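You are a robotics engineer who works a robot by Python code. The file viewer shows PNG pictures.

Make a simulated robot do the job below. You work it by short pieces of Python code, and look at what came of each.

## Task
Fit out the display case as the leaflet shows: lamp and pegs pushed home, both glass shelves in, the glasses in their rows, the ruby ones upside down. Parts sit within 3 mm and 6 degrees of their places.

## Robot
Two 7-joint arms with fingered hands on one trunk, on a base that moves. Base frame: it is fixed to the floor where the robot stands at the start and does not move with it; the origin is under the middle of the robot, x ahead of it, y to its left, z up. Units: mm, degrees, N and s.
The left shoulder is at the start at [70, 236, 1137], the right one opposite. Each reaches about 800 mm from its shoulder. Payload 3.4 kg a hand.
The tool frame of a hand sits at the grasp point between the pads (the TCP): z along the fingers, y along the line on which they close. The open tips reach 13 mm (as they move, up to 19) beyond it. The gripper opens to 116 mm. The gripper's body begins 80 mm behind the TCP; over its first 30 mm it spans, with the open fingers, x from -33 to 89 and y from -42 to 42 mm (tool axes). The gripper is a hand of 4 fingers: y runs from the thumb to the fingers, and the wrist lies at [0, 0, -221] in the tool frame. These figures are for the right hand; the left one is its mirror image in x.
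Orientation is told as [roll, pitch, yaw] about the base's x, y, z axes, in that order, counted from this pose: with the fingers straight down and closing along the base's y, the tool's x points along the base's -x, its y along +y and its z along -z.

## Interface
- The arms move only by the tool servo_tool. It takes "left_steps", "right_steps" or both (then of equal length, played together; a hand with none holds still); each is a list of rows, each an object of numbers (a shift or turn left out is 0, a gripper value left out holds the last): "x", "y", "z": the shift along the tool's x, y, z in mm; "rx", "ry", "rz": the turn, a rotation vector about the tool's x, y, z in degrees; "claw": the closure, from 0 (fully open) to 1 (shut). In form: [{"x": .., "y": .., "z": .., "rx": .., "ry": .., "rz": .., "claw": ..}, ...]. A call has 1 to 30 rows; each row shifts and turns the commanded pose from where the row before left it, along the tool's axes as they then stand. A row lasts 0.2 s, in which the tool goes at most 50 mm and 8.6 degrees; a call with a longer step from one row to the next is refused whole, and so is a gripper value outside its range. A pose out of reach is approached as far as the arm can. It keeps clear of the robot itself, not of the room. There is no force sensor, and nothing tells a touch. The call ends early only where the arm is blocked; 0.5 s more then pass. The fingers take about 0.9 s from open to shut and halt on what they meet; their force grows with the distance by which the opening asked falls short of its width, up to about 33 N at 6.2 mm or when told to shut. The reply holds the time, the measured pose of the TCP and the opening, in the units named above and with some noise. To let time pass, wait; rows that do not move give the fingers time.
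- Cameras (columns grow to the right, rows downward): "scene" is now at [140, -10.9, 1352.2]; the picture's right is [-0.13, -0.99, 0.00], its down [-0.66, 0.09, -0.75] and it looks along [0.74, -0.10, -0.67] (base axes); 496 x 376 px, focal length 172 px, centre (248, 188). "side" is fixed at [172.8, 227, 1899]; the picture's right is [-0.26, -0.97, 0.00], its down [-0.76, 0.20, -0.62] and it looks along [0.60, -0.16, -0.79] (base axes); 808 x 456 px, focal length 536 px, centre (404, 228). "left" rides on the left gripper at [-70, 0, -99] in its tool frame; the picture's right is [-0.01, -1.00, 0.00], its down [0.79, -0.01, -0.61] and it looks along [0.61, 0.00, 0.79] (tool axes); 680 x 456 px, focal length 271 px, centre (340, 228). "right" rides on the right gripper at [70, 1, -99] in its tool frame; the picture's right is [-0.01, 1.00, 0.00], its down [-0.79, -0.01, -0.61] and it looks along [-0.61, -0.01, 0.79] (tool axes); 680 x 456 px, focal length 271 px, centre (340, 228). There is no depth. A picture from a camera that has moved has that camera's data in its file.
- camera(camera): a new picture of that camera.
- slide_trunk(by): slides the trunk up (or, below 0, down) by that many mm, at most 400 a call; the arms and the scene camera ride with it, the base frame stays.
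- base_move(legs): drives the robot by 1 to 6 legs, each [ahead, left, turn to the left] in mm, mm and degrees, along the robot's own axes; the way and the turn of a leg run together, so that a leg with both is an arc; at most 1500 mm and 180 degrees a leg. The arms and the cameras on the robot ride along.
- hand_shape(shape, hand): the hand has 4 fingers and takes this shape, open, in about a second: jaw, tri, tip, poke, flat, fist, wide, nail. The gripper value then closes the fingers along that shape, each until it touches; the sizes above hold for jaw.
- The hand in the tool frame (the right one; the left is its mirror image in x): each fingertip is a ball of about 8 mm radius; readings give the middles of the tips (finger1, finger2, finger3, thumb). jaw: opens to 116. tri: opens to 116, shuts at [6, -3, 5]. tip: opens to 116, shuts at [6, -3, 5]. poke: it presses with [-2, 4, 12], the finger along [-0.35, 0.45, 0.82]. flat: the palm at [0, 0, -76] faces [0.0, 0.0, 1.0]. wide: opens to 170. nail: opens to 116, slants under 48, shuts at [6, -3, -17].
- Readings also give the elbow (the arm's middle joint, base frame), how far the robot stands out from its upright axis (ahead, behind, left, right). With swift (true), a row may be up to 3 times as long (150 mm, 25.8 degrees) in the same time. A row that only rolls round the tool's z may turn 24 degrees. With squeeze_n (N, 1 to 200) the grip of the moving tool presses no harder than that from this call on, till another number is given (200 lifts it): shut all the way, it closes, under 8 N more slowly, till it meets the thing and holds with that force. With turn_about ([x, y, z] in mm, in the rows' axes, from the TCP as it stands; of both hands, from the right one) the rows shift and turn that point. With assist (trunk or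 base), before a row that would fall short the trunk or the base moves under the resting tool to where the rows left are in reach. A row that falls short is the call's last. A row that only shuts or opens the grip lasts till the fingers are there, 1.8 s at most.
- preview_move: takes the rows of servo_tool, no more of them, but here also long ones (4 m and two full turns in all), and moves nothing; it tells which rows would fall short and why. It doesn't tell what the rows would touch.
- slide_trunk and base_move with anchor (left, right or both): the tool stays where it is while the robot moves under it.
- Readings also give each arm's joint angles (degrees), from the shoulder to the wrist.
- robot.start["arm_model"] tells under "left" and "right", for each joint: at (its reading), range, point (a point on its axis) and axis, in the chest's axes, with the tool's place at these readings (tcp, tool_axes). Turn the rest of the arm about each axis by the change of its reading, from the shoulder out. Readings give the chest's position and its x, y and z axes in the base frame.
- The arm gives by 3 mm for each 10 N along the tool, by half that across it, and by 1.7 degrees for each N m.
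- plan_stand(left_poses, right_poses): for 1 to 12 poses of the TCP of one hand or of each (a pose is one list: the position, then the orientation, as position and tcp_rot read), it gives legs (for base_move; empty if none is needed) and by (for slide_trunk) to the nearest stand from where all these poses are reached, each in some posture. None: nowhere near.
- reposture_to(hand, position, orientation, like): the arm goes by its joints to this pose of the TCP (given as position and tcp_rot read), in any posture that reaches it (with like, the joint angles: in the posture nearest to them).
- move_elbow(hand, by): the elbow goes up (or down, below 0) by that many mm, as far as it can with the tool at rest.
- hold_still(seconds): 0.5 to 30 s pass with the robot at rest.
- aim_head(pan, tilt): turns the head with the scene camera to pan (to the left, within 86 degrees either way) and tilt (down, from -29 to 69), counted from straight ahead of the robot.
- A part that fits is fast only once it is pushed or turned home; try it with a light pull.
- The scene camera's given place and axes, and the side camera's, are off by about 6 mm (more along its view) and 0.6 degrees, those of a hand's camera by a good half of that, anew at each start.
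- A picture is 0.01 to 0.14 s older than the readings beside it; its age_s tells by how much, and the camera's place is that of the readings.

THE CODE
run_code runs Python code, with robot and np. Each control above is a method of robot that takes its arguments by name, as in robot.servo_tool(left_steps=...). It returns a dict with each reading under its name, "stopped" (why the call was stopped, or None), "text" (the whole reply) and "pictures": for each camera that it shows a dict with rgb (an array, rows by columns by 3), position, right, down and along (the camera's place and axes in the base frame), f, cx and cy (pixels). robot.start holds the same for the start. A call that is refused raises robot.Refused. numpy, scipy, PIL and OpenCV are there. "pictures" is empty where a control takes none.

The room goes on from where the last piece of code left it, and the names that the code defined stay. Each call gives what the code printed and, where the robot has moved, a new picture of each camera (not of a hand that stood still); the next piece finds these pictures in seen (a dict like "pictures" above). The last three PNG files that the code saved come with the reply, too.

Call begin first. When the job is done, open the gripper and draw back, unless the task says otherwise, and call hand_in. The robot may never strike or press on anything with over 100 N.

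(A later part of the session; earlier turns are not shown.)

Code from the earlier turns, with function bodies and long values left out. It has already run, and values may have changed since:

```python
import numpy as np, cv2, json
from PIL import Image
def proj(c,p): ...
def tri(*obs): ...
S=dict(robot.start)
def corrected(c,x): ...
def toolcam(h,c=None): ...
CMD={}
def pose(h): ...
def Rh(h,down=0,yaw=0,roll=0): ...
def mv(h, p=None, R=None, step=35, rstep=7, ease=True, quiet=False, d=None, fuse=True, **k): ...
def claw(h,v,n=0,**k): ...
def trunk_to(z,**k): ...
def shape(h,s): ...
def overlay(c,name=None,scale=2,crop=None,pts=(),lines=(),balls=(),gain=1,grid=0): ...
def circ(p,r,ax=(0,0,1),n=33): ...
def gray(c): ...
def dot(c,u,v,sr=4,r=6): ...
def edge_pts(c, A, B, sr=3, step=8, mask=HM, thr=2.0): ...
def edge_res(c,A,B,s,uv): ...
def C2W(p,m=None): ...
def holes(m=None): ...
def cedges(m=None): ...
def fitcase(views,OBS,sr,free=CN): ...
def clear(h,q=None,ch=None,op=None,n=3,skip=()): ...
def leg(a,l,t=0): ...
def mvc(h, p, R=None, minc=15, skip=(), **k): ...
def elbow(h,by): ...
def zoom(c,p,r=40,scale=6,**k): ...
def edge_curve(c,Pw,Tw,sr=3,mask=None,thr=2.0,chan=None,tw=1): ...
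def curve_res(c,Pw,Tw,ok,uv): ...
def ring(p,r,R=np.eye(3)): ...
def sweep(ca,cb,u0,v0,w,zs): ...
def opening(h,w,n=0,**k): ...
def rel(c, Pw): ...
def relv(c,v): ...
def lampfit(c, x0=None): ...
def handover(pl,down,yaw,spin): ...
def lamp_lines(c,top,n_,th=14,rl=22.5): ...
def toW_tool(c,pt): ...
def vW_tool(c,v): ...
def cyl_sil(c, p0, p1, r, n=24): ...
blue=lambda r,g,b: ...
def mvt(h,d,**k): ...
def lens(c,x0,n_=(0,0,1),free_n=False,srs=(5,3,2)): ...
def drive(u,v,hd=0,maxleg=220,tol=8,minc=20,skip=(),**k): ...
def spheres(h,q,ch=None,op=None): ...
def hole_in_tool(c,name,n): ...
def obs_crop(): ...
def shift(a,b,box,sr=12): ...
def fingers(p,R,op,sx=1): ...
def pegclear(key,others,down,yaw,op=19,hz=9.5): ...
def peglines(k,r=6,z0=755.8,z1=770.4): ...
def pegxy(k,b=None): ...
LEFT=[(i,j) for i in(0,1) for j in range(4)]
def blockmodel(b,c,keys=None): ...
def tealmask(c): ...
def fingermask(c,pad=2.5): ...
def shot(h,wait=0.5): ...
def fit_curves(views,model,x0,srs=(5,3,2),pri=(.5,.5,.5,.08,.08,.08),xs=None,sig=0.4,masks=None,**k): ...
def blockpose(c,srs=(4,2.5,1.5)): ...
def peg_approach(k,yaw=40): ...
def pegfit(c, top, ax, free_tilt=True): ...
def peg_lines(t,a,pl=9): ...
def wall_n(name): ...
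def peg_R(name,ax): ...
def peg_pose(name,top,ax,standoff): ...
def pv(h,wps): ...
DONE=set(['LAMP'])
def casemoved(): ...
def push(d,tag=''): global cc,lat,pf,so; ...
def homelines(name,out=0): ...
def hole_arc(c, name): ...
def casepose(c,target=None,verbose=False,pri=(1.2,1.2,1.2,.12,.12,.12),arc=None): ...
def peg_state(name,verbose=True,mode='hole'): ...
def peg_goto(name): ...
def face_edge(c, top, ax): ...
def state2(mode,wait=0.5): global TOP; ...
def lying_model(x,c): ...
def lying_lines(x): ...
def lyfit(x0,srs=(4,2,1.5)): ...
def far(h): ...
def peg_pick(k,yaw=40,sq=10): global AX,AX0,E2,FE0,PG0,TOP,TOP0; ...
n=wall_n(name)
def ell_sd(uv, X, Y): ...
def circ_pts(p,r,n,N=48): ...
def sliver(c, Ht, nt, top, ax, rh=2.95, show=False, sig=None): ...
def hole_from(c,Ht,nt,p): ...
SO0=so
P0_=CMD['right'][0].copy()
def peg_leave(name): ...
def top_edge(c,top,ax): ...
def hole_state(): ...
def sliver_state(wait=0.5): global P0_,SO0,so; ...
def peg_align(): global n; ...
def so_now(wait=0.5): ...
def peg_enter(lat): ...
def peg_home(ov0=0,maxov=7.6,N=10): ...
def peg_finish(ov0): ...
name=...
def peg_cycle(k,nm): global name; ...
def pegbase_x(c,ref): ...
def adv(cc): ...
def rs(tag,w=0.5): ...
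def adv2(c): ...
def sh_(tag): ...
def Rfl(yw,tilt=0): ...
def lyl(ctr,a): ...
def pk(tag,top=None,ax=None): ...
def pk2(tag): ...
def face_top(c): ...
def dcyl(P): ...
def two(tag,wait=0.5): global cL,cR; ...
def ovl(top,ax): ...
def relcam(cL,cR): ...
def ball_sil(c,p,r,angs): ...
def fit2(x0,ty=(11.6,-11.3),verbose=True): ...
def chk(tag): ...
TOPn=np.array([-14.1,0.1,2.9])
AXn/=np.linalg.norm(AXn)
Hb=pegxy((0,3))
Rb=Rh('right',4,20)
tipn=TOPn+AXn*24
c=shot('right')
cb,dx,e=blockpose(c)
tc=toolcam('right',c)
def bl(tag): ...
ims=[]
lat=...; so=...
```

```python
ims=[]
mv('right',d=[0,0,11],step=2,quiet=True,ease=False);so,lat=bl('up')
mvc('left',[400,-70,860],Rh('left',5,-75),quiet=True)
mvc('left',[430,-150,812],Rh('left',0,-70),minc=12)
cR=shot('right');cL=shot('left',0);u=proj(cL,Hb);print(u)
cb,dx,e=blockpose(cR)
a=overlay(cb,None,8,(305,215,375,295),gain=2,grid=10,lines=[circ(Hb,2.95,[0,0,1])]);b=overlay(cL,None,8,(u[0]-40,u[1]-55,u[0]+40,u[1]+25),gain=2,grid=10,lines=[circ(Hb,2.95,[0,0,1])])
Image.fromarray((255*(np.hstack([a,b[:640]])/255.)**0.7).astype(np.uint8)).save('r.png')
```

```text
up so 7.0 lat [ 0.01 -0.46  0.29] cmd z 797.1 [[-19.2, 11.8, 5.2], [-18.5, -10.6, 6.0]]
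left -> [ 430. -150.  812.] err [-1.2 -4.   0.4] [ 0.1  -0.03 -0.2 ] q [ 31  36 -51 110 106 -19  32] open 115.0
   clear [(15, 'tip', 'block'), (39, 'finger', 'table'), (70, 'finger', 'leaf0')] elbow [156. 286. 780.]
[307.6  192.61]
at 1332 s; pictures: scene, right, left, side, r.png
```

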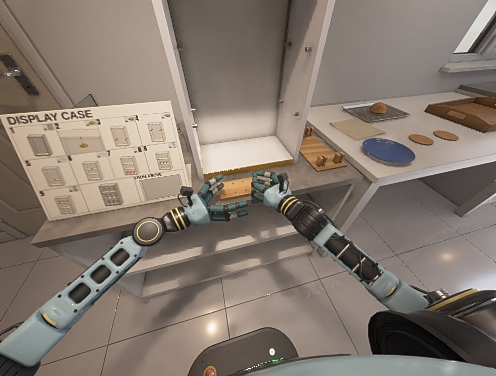

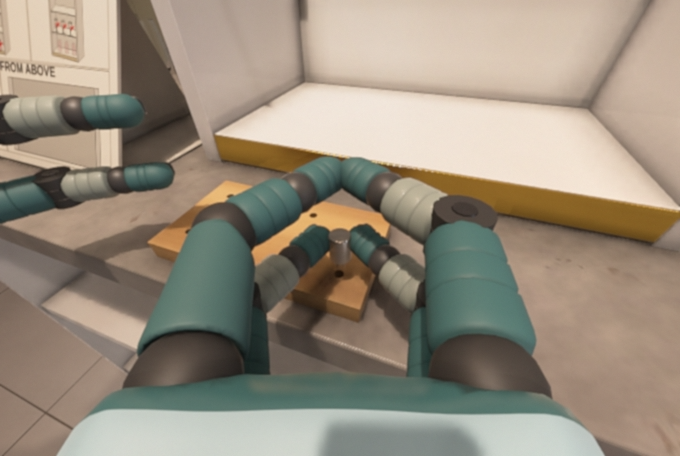

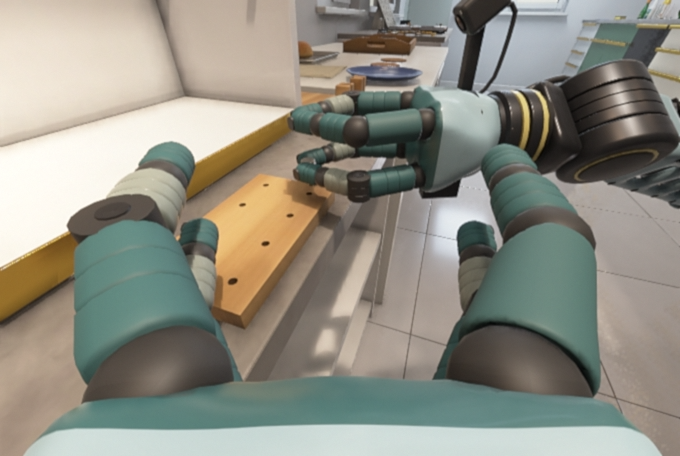

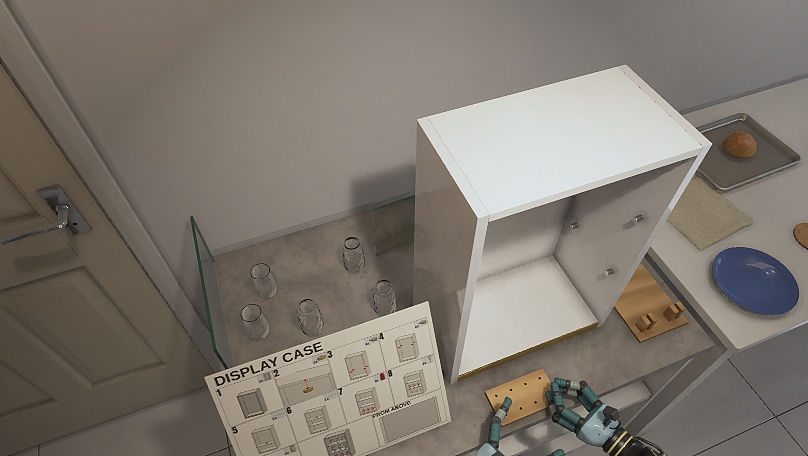

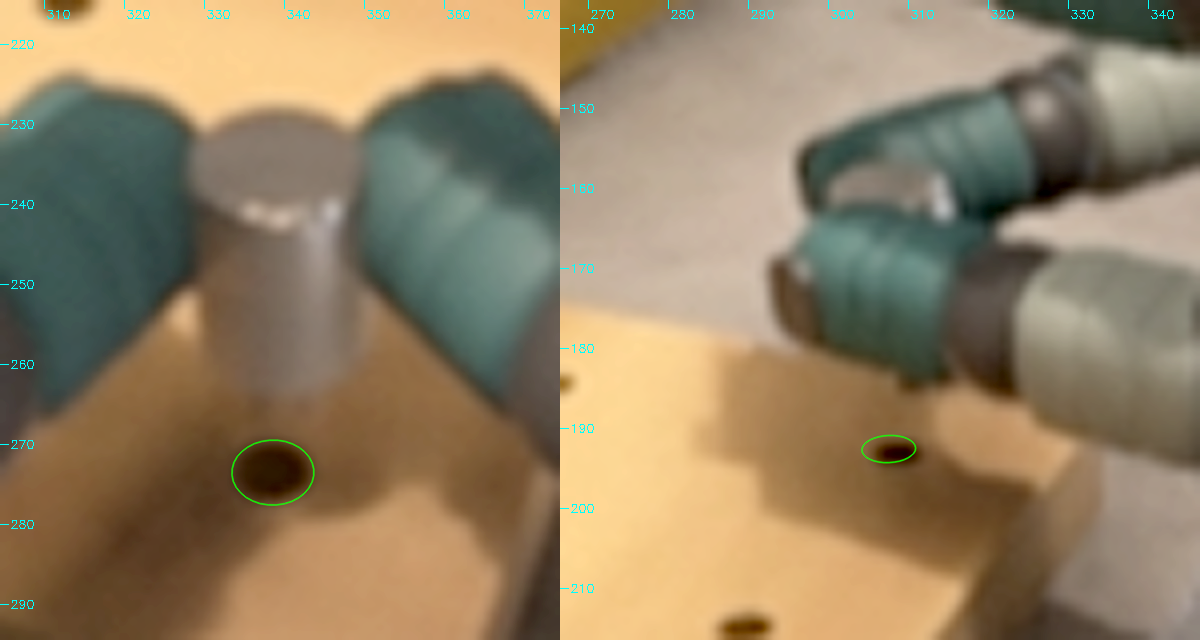

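```python
cLb,dxl,el=blockpose(cL);print(dxl,el,proj(cLb,Hb))
F,e1=tri((cb,339,235.3),(cLb,307,160.7));Pt,e2=tri((cb,340,266.5),(cLb,311.5,183.8));print(F-Hb,e1,Pt-Hb,e2,np.linalg.norm(F-Pt))
print('tool',rel(cb,F),rel(cb,Pt),'hole',rel(cb,Hb))
aw=(Pt-F)/np.linalg.norm(Pt-F);print(aw,relv(cb,aw))
a=overlay(cb,None,8,(305,215,375,295),gain=2,lines=peg_lines(F,aw));b=overlay(cLb,None,8,(u[0]-40,u[1]-55,u[0]+40,u[1]+25),gain=2,lines=peg_lines(F,aw)+[circ(Hb,2.95,[0,0,1])])
Image.fromarray((255*(np.hstack([a,b[:640]])/255.)**0.7).astype(np.uint8)).save('r.png')
```

```text
[-0.61 -0.3  -1.06  0.02 -0.05 -0.02] 0.048143321781639506 [308.67 193.2 ]
[-0.08 -0.48 30.41] [[0.0, -0.0], [0.0, 0.0]] [-2.28 -1.68  9.11] [[-0.1, 0.4], [-0.2, -0.2]] 21.44691119951782
tool [-14.64   0.23   3.33] [-36.07   0.55   2.34] hole [-44.96  -0.27   5.69]
[-0.1  -0.06 -0.99] [-1.    0.01 -0.05]
at 1332 s; pictures: r.png
```

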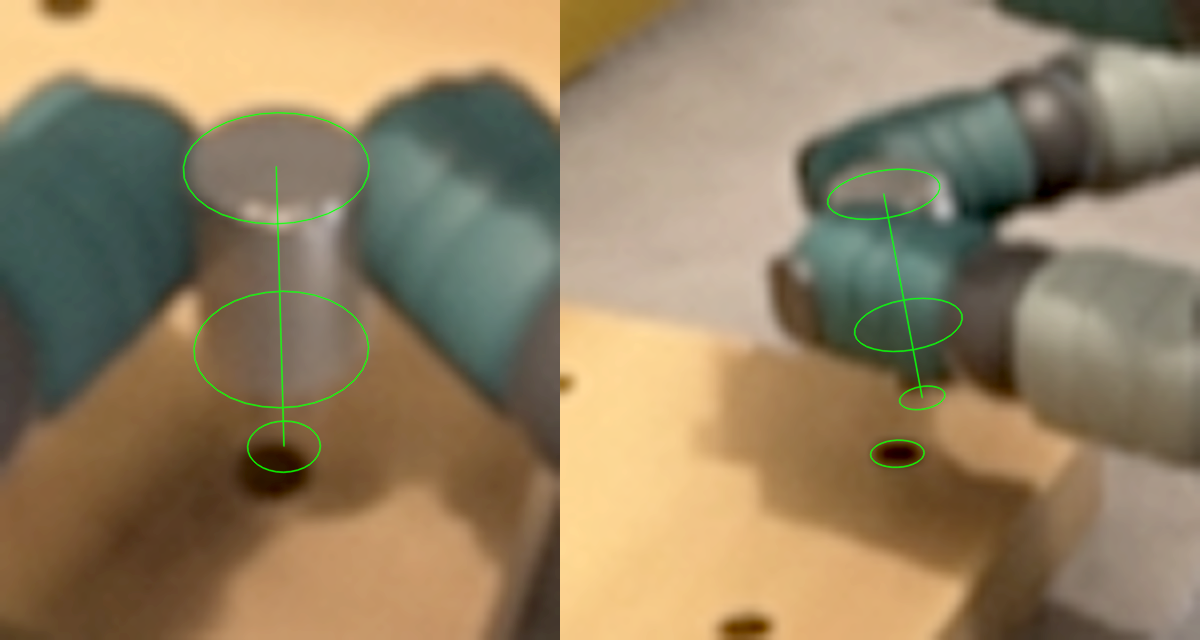

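```python
tipn=np.array([-36.6,0.55,2.7]);AXn=np.array([-0.9995,0.012,-0.03]);TOPn=np.array([-14.4,0.23,3.3])
p0,R0_=CMD['right'];tw=p0+R0_@tipn;Rb=Rh('right',1,20)
mv('right',tw+[2.0,1.5,-5.5]-Rb@tipn,Rb,step=2,rstep=1,quiet=True)
def bl2(tag):
    global cb,cLb
    cR=shot('right');cL=shot('left',0);cb,dx,e=blockpose(cR);h=rel(cb,Hb);print(tag,'hole-tip in tool',(h-tipn).round(2),'cmd z %.1f'%CMD['right'][0][2],S['right_fingertips'][1:3]);cLb=corrected(cL,dxl)
    a=overlay(cb,None,6,(305,215,375,295),gain=2,lines=[[toW_tool(cb,p) for p in L] for L in peg_lines(TOPn,AXn)[:1]]);b=overlay(cLb,None,8,(u[0]-25,u[1]-42,u[0]+30,u[1]+18),gain=2,pts=[Hb])
    return (255*(np.hstack([a,b[:480]])/255.)**0.7).astype(np.uint8)
Image.fromarray(bl2('over')).save('r.png')
```

```text
over hole-tip in tool [-3.08  0.27 -0.68] cmd z 791.5 [[-19.2, 11.8, 5.2], [-18.5, -10.6, 6.0]]
at 1334 s; pictures: scene, right, left, side, r.png
```

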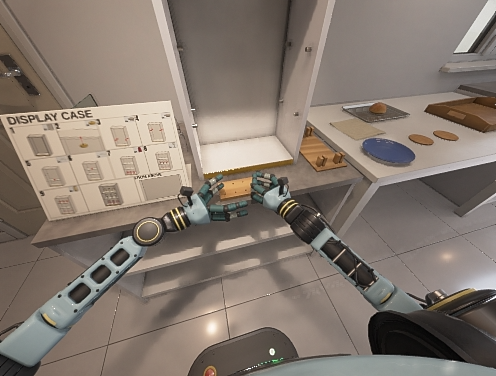

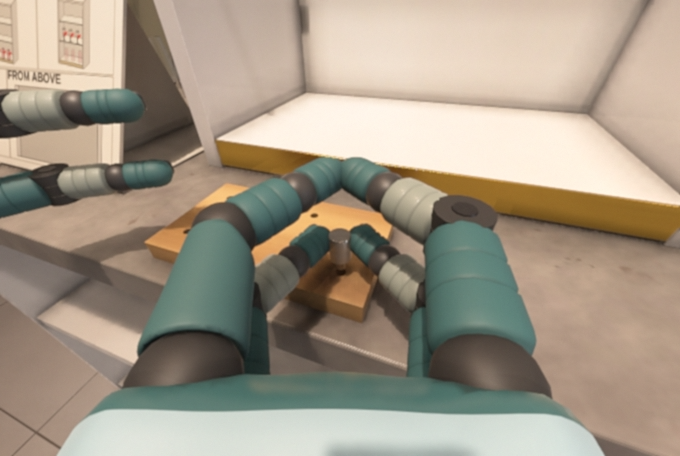

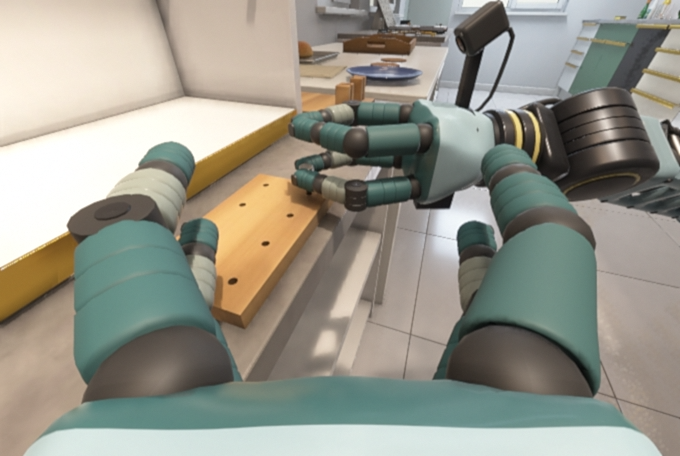

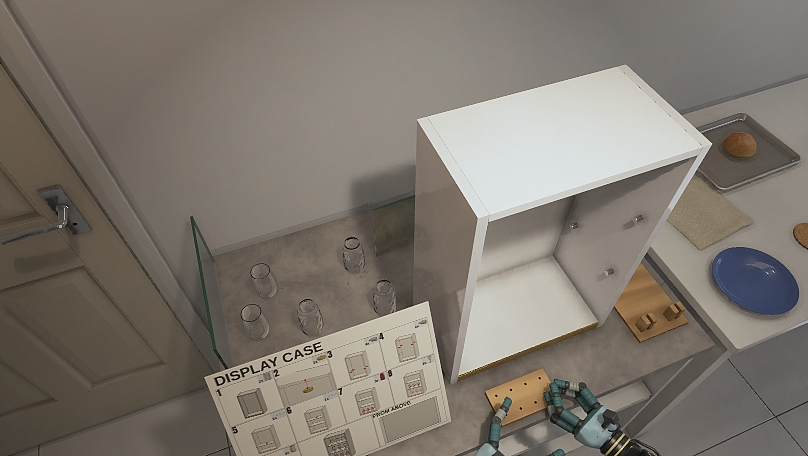

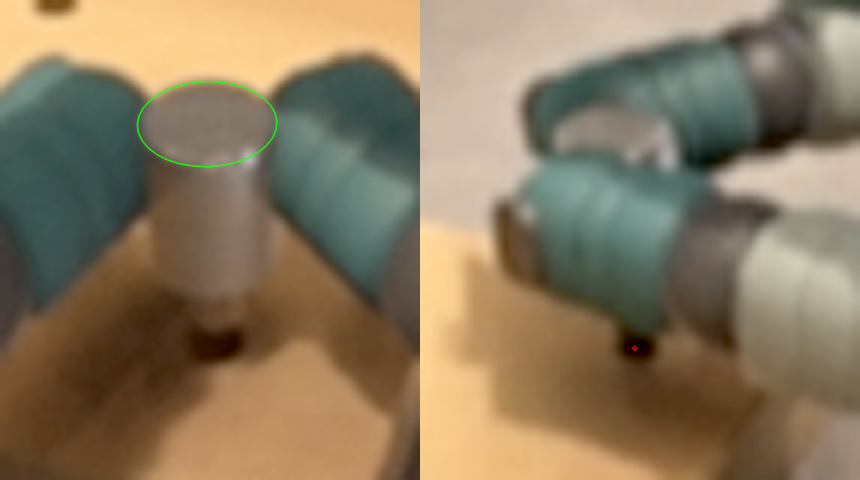

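```python
ims=[]
mv('right',d=Rb@np.array([0,0.25,-0.3])+[0,0,-3],step=1,quiet=True,ease=False);ims.append(bl2('rim'));so=-(rel(cb,Hb)-tipn)[0]
for i in range(3):
    mv('right',d=[0,0,-1.7],step=0.6,quiet=True,ease=False);ims.append(bl2(i));so0=so;so=-(rel(cb,Hb)-tipn)[0]
    if so>so0-0.7:break
Image.fromarray(np.vstack([np.hstack(ims[:2]),np.hstack((ims[2:]+ims[-1:]*2)[:2])])).save('r.png')
```

```text
rim hole-tip in tool [-0.14 -0.26  0.1 ] cmd z 788.5 [[-19.2, 11.8, 5.2], [-18.5, -10.6, 6.0]]
0 hole-tip in tool [ 2.   -0.38 -0.38] cmd z 786.8 [[-19.2, 11.8, 5.2], [-18.5, -10.6, 6.0]]
1 hole-tip in tool [3.39 0.18 0.41] cmd z 785.1 [[-19.2, 11.8, 5.2], [-18.5, -10.6, 6.0]]
2 hole-tip in tool [5.56 0.85 0.23] cmd z 783.4 [[-19.0, 10.9, 5.2], [-18.5, -10.6, 6.0]]
at 1340 s; pictures: scene, right, side, r.png
```

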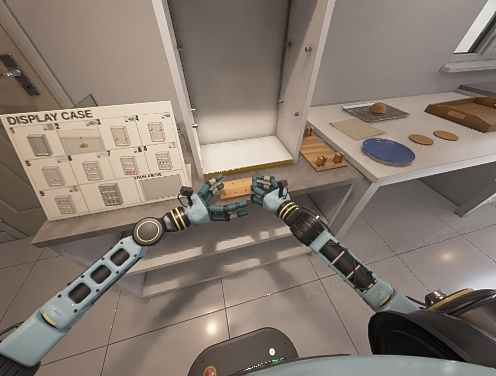

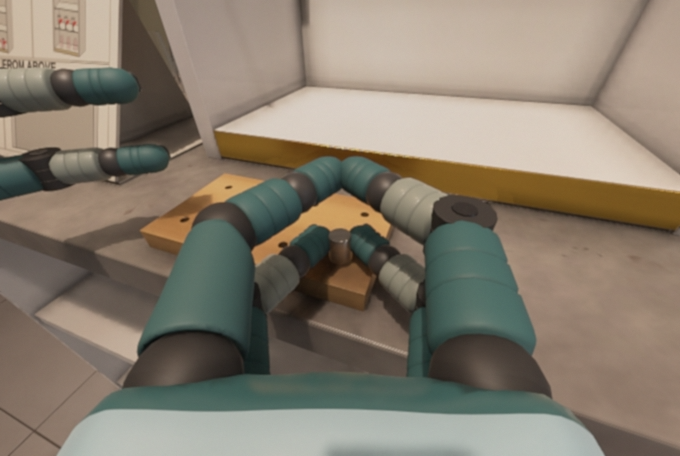

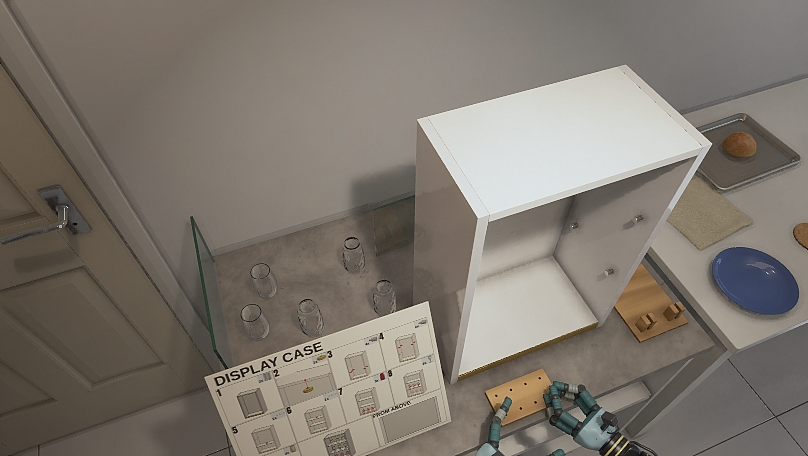

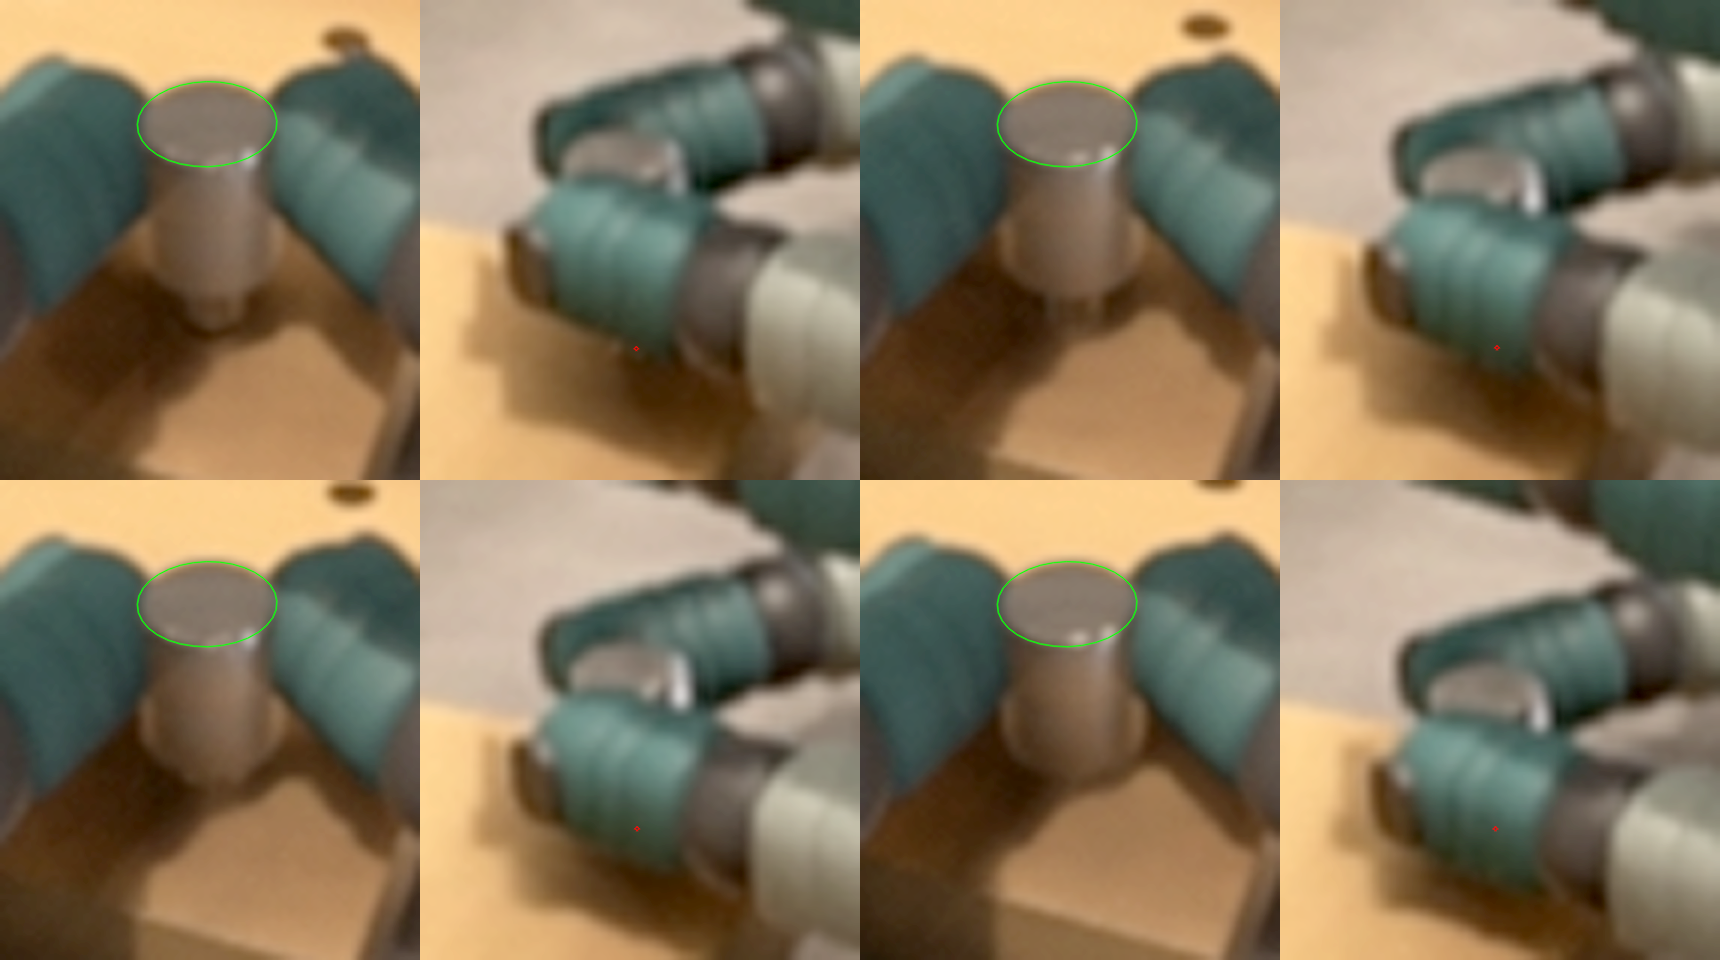

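```python
opening('right',24);mv('right',d=[0,0,30],step=8,quiet=True)
c=shot('right');cb,dx,e=blockpose(c);u=proj(cb,Hb+[0,0,8]);print(dx)
overlay(cb,'r.png',8,(u[0]-35,u[1]-35,u[0]+35,u[1]+35),gain=2,lines=peg_lines(Hb+[0,0,15],np.array([0,0,-1.]),0))
mv('left',d=[0,0,25],quiet=True);mvc('left',[360,20,900],Rh('left',0,-60),quiet=True);opening('left',54)
mvc('right',[450,-290,860],Rh('right',25,20),quiet=True)
trunk_to(1150);drive(35,-93,0);LEFT.append((0,3)) if isinstance(LEFT,list) else LEFT.add((0,3));print(pose('left')[0],pose('right')[0])
```

```text
right opening 23.7 [[19.2, 20.8, 3.2], [-19.3, 20.2, 3.8], [-18.6, -19.4, 5.0], [19.2, -20.3, 4.3]]
[-0.49 -0.53 -0.74  0.02 -0.02 -0.01]
left opening 53.4 [[-19.0, 35.1, 5.0], [18.6, 34.8, 4.9], [19.3, -35.2, 5.3], [-18.7, -36.0, 5.1]]
chest [ -48.08  -91.65 1149.1 ]
base [ 37.5 -97.8  -0.3] legs 1 t 1354.4 clear (120, 'finger', 'caseR', 'right')
[ 445.33   13.88 1080.2 ] [ 533.97 -294.74 1039.2 ]
at 1354 s; pictures: scene, right, left, side, r.png
```

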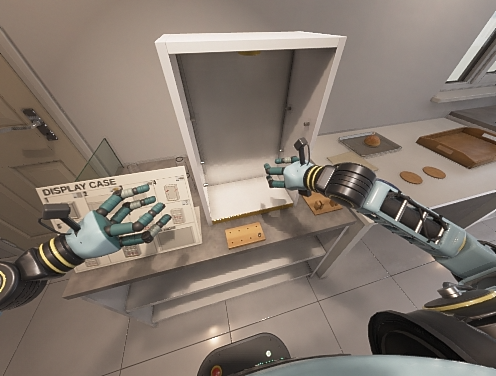

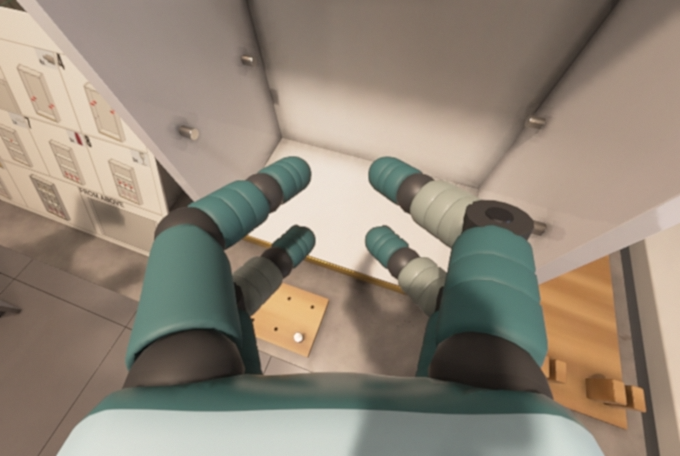

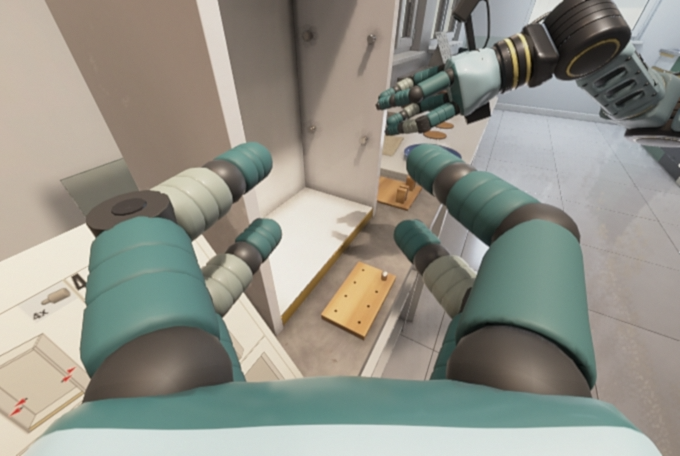

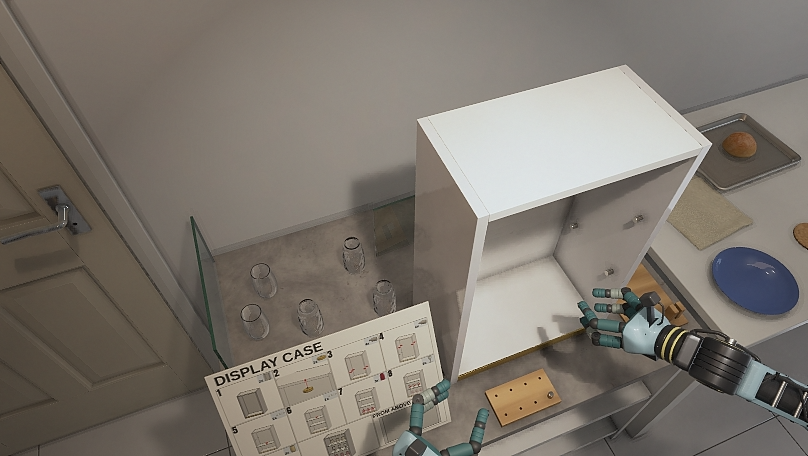

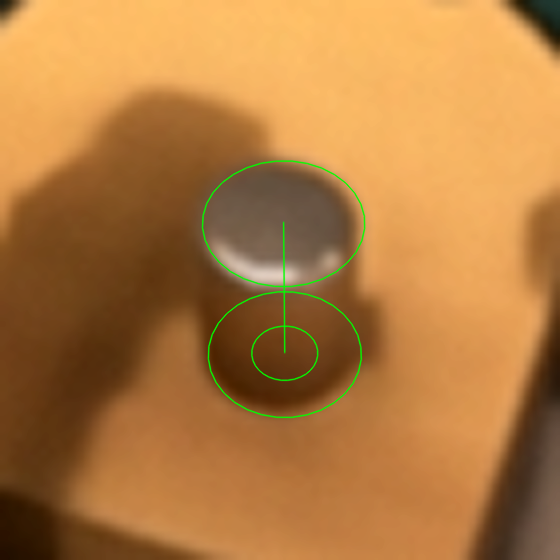

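```python
mvc('left',[430,85,1090],Rh('left',0,-60),quiet=True)
HZ=10.2
peg_cycle((0,3),'LF2')
```

```text
peg in tool [-35.03   2.76  13.55] move [  1.61  -1.99 -12.48] fit 0.09 [-0.09  0.05 -1.23  0.04  0.12 -0.01]
peg in tool [-24.19  -0.8    7.96] move [-0.23  1.11 -6.3 ] fit 0.07 [-0.74  0.47 -0.46  0.02  0.19 -0.02]
peg in tool [-19.79   0.78   4.02] move [-0.14 -0.88 -0.52] fit 0.08 [-1.05  0.47 -0.92  0.03  0.12 -0.04]
peg in tool [-18.33   0.45   4.4 ] move [0.45 0.05 0.56] fit 0.07 [-1.49  0.56 -0.85  0.03  0.13 -0.01]
right opening 14.3 [[19.4, 16.5, 4.1], [-18.7, 16.5, 5.3], [-19.4, -16.0, 5.0], [18.9, -15.8, 4.7]]
right opening 0.8 [[18.9, 7.2, 4.9], [-19.5, 10.8, 3.8], [-18.7, -11.7, 5.0], [19.3, -4.1, 3.7]]
grip [-14.17   0.35   1.73] [-0.87 -0.    0.5 ] axis at pair [-19.     0.33   4.51] [[18.9, 7.2, 4.9], [-19.5, 10.8, 3.8], [-18.7, -11.7, 5.0], [19.3, -4.1, 3.7]] fe (np.float64(-0.1300978161543116), np.float32(43.51172))
lifted [-0.06  0.1  -0.18] 0.019610701652421007 fe (np.float64(-0.121153457541975), np.float32(43.854477))
True [-14.22   0.29   1.64] [-0.86 -0.    0.5 ] 1372.4
right -> [ 637.54 -140.71 1118.38] err [ 0.3 -0.9  1.2] [-0.19 -0.03 -0.21] q [ 21  -9 -10 118  23 -54 160] open 0.7
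   clear [(36, 'tip', 'caseL'), (120, 'tip', 'pegLB2'), (136, 'tip', 'leaf9')] elbow [ 227. -284.  907.]
hole so 25.58 lat [ 0.25  0.   -0.94] ['LF2'] top edge [ 0.29 22.52]
sliver [-0.25  0.99 -0.32  0.53  0.7  25.97] 2.5 so 10.42 lat [0.39 0.   0.84] top edge [ 0.33 17.88]
t 1386.4 so 1.00 cmd 1.50 over -0.50 lat [ 0.35  0.01 -0.41] edges 0.27 (6) 0.34 (16) err [-0.7  1.5  0.3]
t 1387.1 so 1.10 cmd 0.30 over 0.80 lat [ 0.38  0.01 -0.34] edges 0.24 (6) 0.35 (18) err [-0.7  0.2  0.2]
t 1387.9 so -0.39 cmd -0.90 over 0.51 lat [ 0.11 -0.    0.43] edges 0.29 (5) 0.35 (16) err [-0.3 -0.  -0.2]
t 1388.6 so -0.55 cmd -2.10 over 1.55 lat [ 0.18 -0.    0.89] edges 0.25 (7) 0.34 (17) err [-0.3 -0.6 -0.7]
at 1389 s; pictures: scene, right, left, side, p.png, r.png, e.png
```

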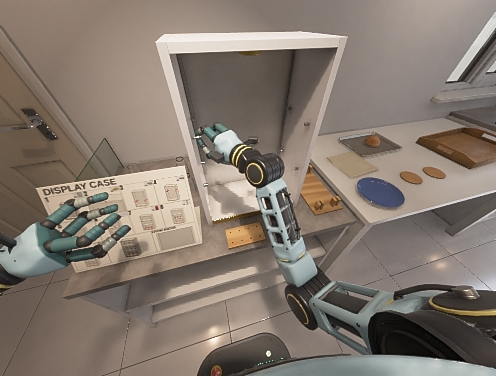

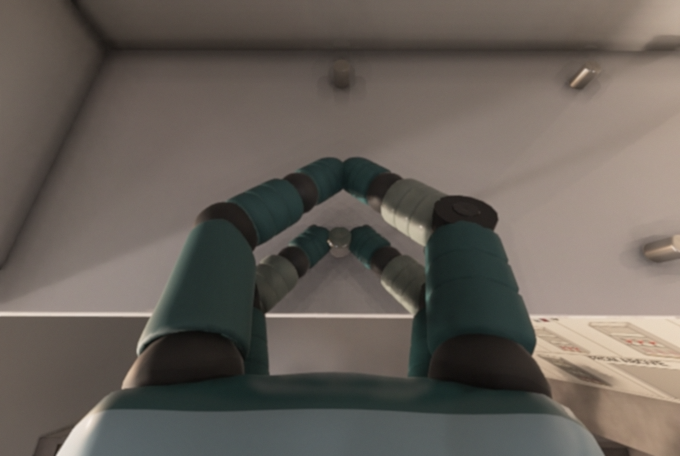

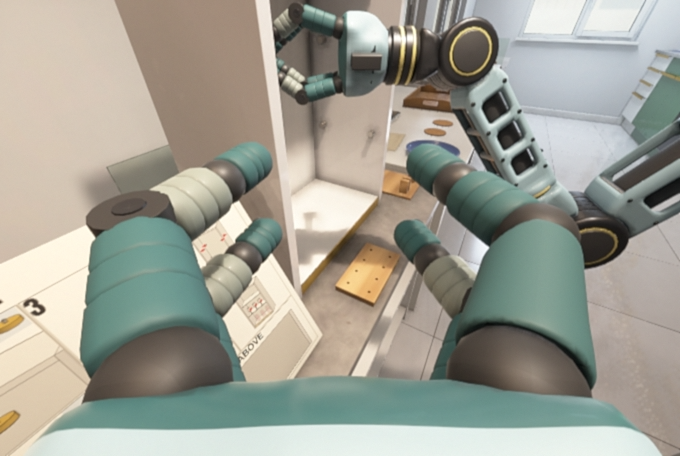

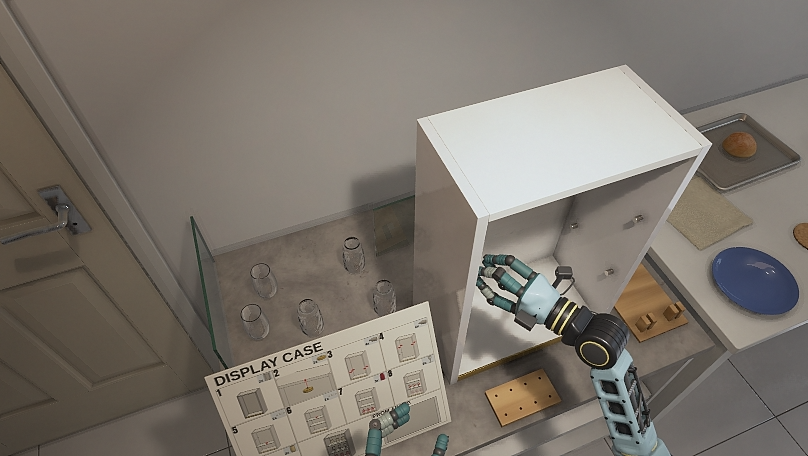

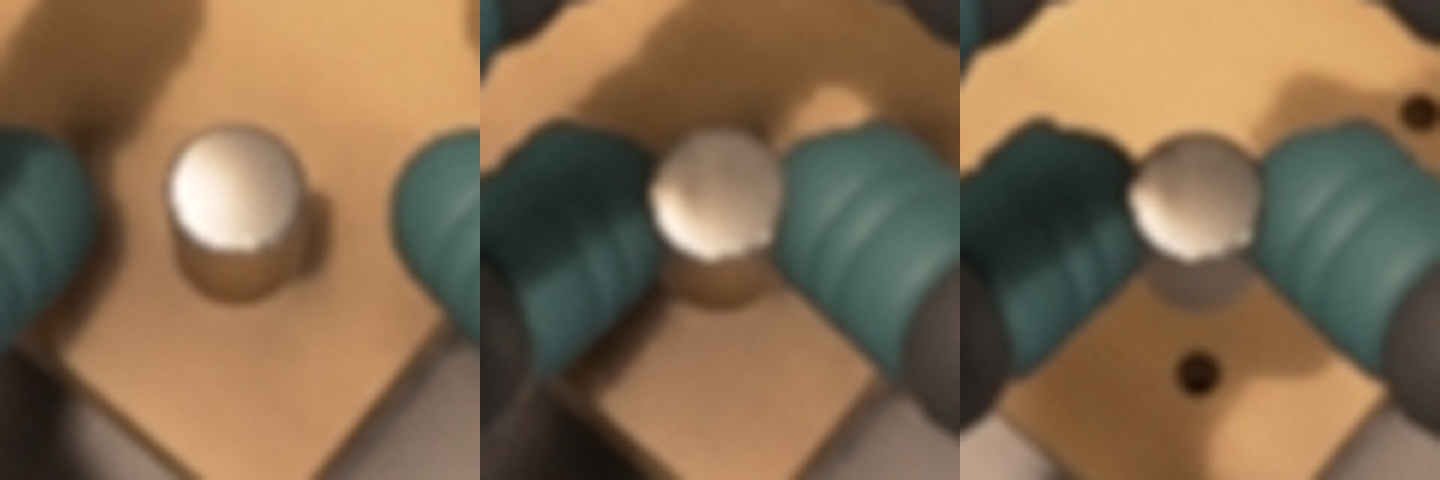

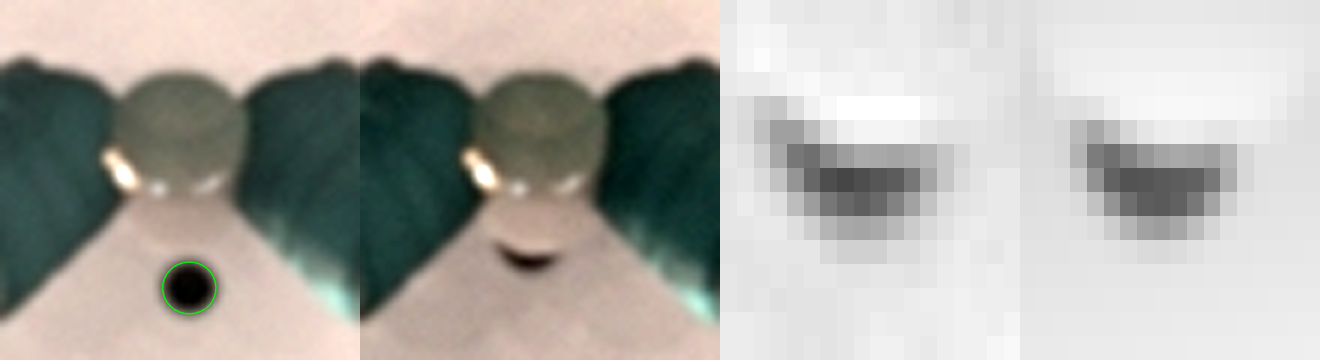

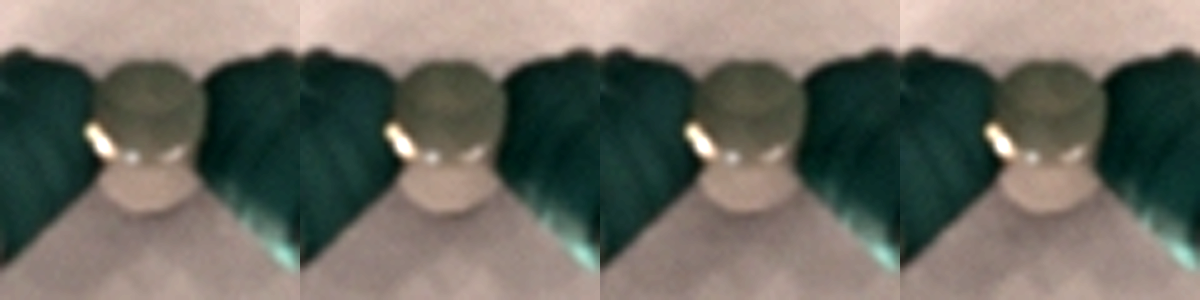

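```python
refA=shot('right',0)
def adv3(c):
    a=shift(refA,c,(80,30,125,80),12)[0];b=shift(refA,c,(630,230,658,268),20)[0];return round((b[0]-a[0])/(2.05+1.05),2),a,b
ims=[];prev_=0
for i in range(3):
    mv('right',d=n*1.2,step=0.6,quiet=True,ease=False)
    cc,so,ov,e=so_now(0);ims.append(overlay(cc,None,5,(310,215,370,275),gain=2));ad=adv3(cc);print('   advance',ad)
    if abs(e[1]-0.34)>0.45 or ad[0]-prev_<0.3:break
    prev_=ad[0]
Image.fromarray(np.hstack(ims)).save('e.png')
```

```text
t 1389.4 so -1.86 cmd -3.30 over 1.43 lat [-0.04 -0.    0.04] edges 0.24 (6) 0.34 (15) err [ 0.4 -0.5 -0.6]
   advance (np.float64(1.37), array([-2.25, -1.5 ]), array([ 2. , -0.5]))
t 1390.0 so -2.18 cmd -4.50 over 2.32 lat [-0.2  -0.    0.44] edges -1.40 (7) 0.02 (13) err [-0.1 -1.2  0.7]
   advance (np.float64(2.26), array([-3.25, -2.5 ]), array([ 3.75, -0.5 ]))
t 1390.7 so -3.94 cmd -5.70 over 1.76 lat [0.43 0.   0.11] edges 0.49 (4) 0.16 (14) err [-1.8 -1.3  0.4]
   advance (np.float64(2.74), array([-3.5 , -4.25]), array([ 5.  , -2.25]))
at 1391 s; pictures: scene, right, left, side, e.png
```

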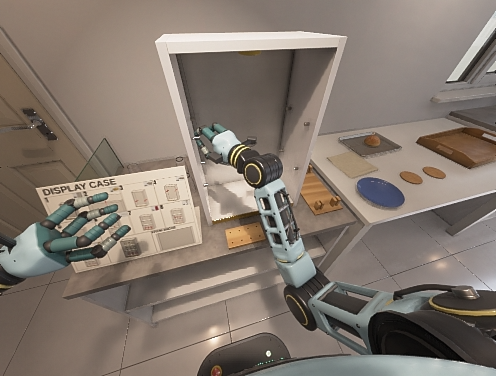

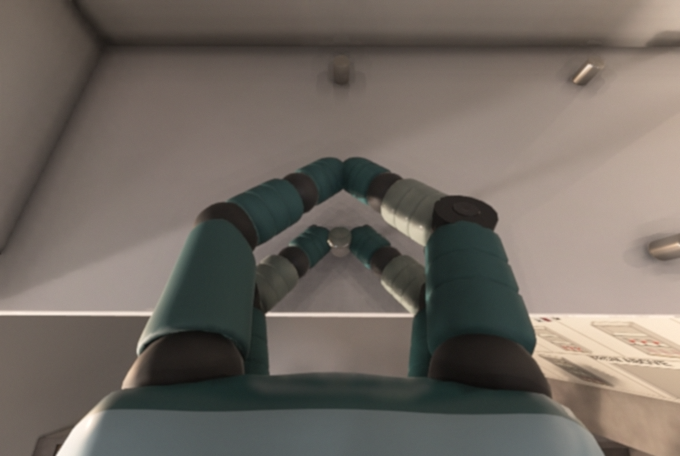

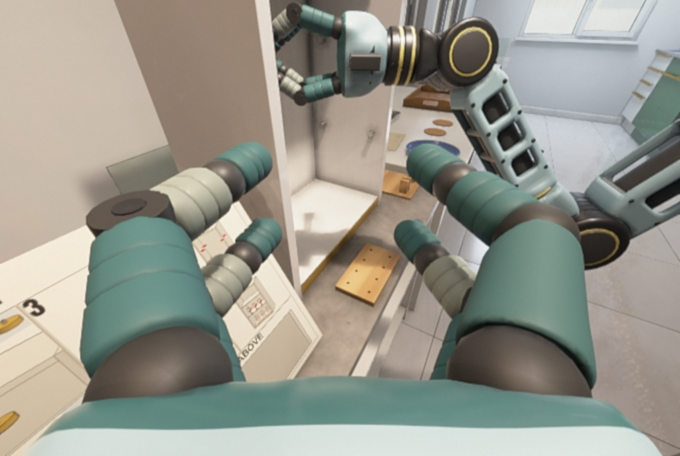

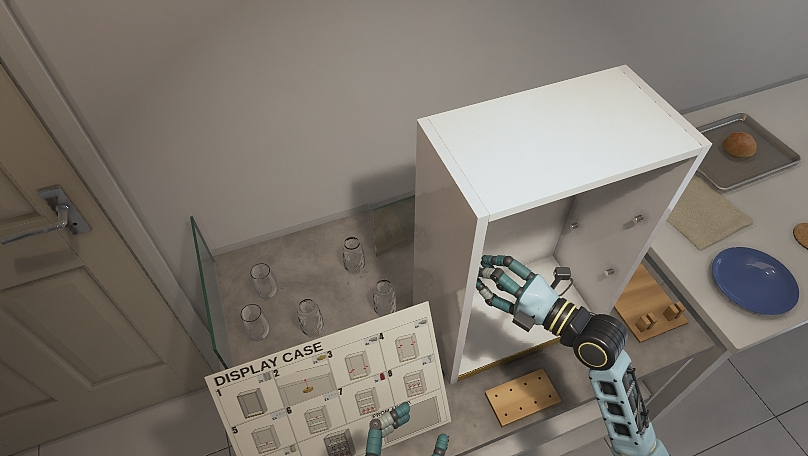

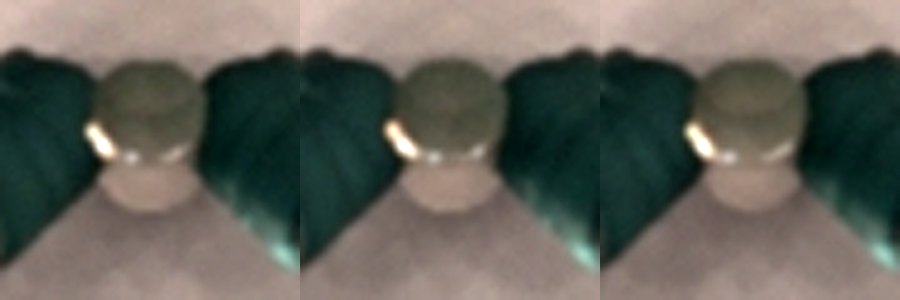

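```python
claw('right',1,squeeze_n=25);ims=[];prev_=2.74;snap=False
for i in range(8):
    mv('right',d=n*1.5,step=0.75,quiet=True,ease=False)
    cc,so,ov,e=so_now(0);ims.append(overlay(cc,None,4,(315,220,365,270),gain=2));ad,a,b=adv3(cc);print('   advance',ad,a,b)
    if ad-prev_>2.0: snap=True;break
    if ov>8.5:break
    prev_=ad
Image.fromarray(np.hstack(ims)).save('e.png');print(S['right_fingertips'],snap,casemoved())
if snap:
    mv('right',d=n*1.2,step=0.4,quiet=True,ease=False);cc,so,ov,e=so_now(0);print(adv3(cc))
    cmd_so=SO0-(CMD['right'][0]-P0_)@n;over=(-0.9-adv3(cc)[0])-cmd_so-1.0;print('over',over)
    mv('right',d=-n*over,step=1.5,quiet=True,ease=False);cc,so,ov,e=so_now(0.5);a2=adv3(cc);print(a2)
    mv('right',d=-n*2.5,step=1,quiet=True,ease=False);cc,so,ov,e=so_now(0.5);a3=adv3(cc);print(a3)
    mv('right',d=n*2.2,step=1,quiet=True,ease=False)
    if a2[0]-a3[0]<0.8:
        opening('right',26)
        mv('right',d=-n*22,step=6,quiet=True);DONE.add(name)
        mv('right',d=[-45,0,0]-n*25,step=15,quiet=True)
        c=shot('right');cc=casepose(c);u=proj(cc,holes()[name]);print(casemoved())
        Image.fromarray(np.hstack([overlay(cc,None,6,(u[0]-35,u[1]-40,u[0]+35,u[1]+30),gain=2,lines=L) for L in(homelines(name),())])).save('r.png')
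```

```text
right opening 1.2 [[19.9, 6.6, 3.7], [-19.5, 11.1, 3.8], [-18.8, -10.3, 3.9], [19.6, -2.6, 2.9]]
t 1392.1 so -4.60 cmd -7.20 over 2.60 lat [ 0.13  0.   -0.82] edges -1.30 (4) 0.21 (13) err [-1.9 -2.2  1. ]
   advance 3.87 [-4.25 -5.  ] [ 7.75 -2.25]
t 1392.7 so -4.88 cmd -8.70 over 3.82 lat [-0.07  0.   -0.66] edges 0.48 (5) 0.36 (15) err [-1.8 -3.4  0.8]
   advance 4.19 [-4.75 -5.  ] [ 8.25 -2.  ]
t 1393.3 so -5.80 cmd -10.20 over 4.40 lat [-0.13  0.   -1.17] edges -1.37 (6) 0.02 (11) err [-0.1 -3.3  1.2]
   advance 5.32 [-5.75 -6.75] [10.75 -2.5 ]
t 1394.1 so -6.18 cmd -11.70 over 5.52 lat [ 0.25  0.01 -1.12] edges -1.29 (5) 0.17 (12) err [-0.5 -4.4  1.1]
   advance 5.56 [-6.25 -7.5 ] [11.   -3.25]
t 1394.7 so -6.58 cmd -13.20 over 6.62 lat [-0.23 -0.    0.04] edges -1.42 (8) -0.11 (12) err [-0.3 -5.7 -0.4]
   advance 6.05 [-7. -8.] [11.75 -2.75]
t 1395.3 so -8.25 cmd -14.70 over 6.45 lat [-0.43 -0.   -0.68] edges -1.42 (11) -0.14 (12) err [ 0.9 -5.4  0.6]
   advance 6.77 [-7.75 -8.75] [13.25 -2.75]
t 1396.1 so -10.80 cmd -16.20 over 5.40 lat [-0.48 -0.   -0.86] edges -1.38 (11) -0.16 (9) err [ 1.1 -4.3  0.3]
   advance 10.24 [-11.75 -12.  ] [20.   -4.25]
[[19.9, 6.6, 3.7], [-19.5, 11.1, 3.8], [-18.8, -10.3, 3.9], [19.6, -2.6, 2.9]] True [[0.0, 0.0], [0.0, 0.0], [0.0, 0.0], [0.0, 0.0]]
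t 1397.0 so -11.10 cmd -17.40 over 6.30 lat [-0.4  -0.   -0.91] edges -1.40 (11) -0.12 (11) err [ 0.9 -5.2  0.3]
(np.float64(10.32), array([-12., -12.]), array([20.  , -4.75]))
over 5.179242612686236
t 1399.0 so -10.52 cmd -12.22 over 1.70 lat [-0.62 -0.   -0.8 ] edges -0.84 (5) 0.13 (8) err [ 1.2 -0.6  0.2]
(np.float64(10.16), array([-11.75, -12.  ]), array([19.75, -4.  ]))
t 1400.2 so -10.69 cmd -9.72 over -0.97 lat [-0.53 -0.    0.2 ] edges -0.82 (7) 0.30 (9) err [0.4 2.1 0.3]
(np.float64(9.84), array([-11.5, -12. ]), array([19., -4.]))
right opening 25.5 [[18.8, 20.6, 4.4], [-19.2, 21.7, 4.3], [-19.0, -21.3, 4.6], [19.5, -20.5, 5.2]]
[[0.0, 0.0], [0.0, 0.0], [0.0, 0.0], [0.0, 0.0]]
at 1407 s; pictures: scene, right, left, side, e.png, r.png
```

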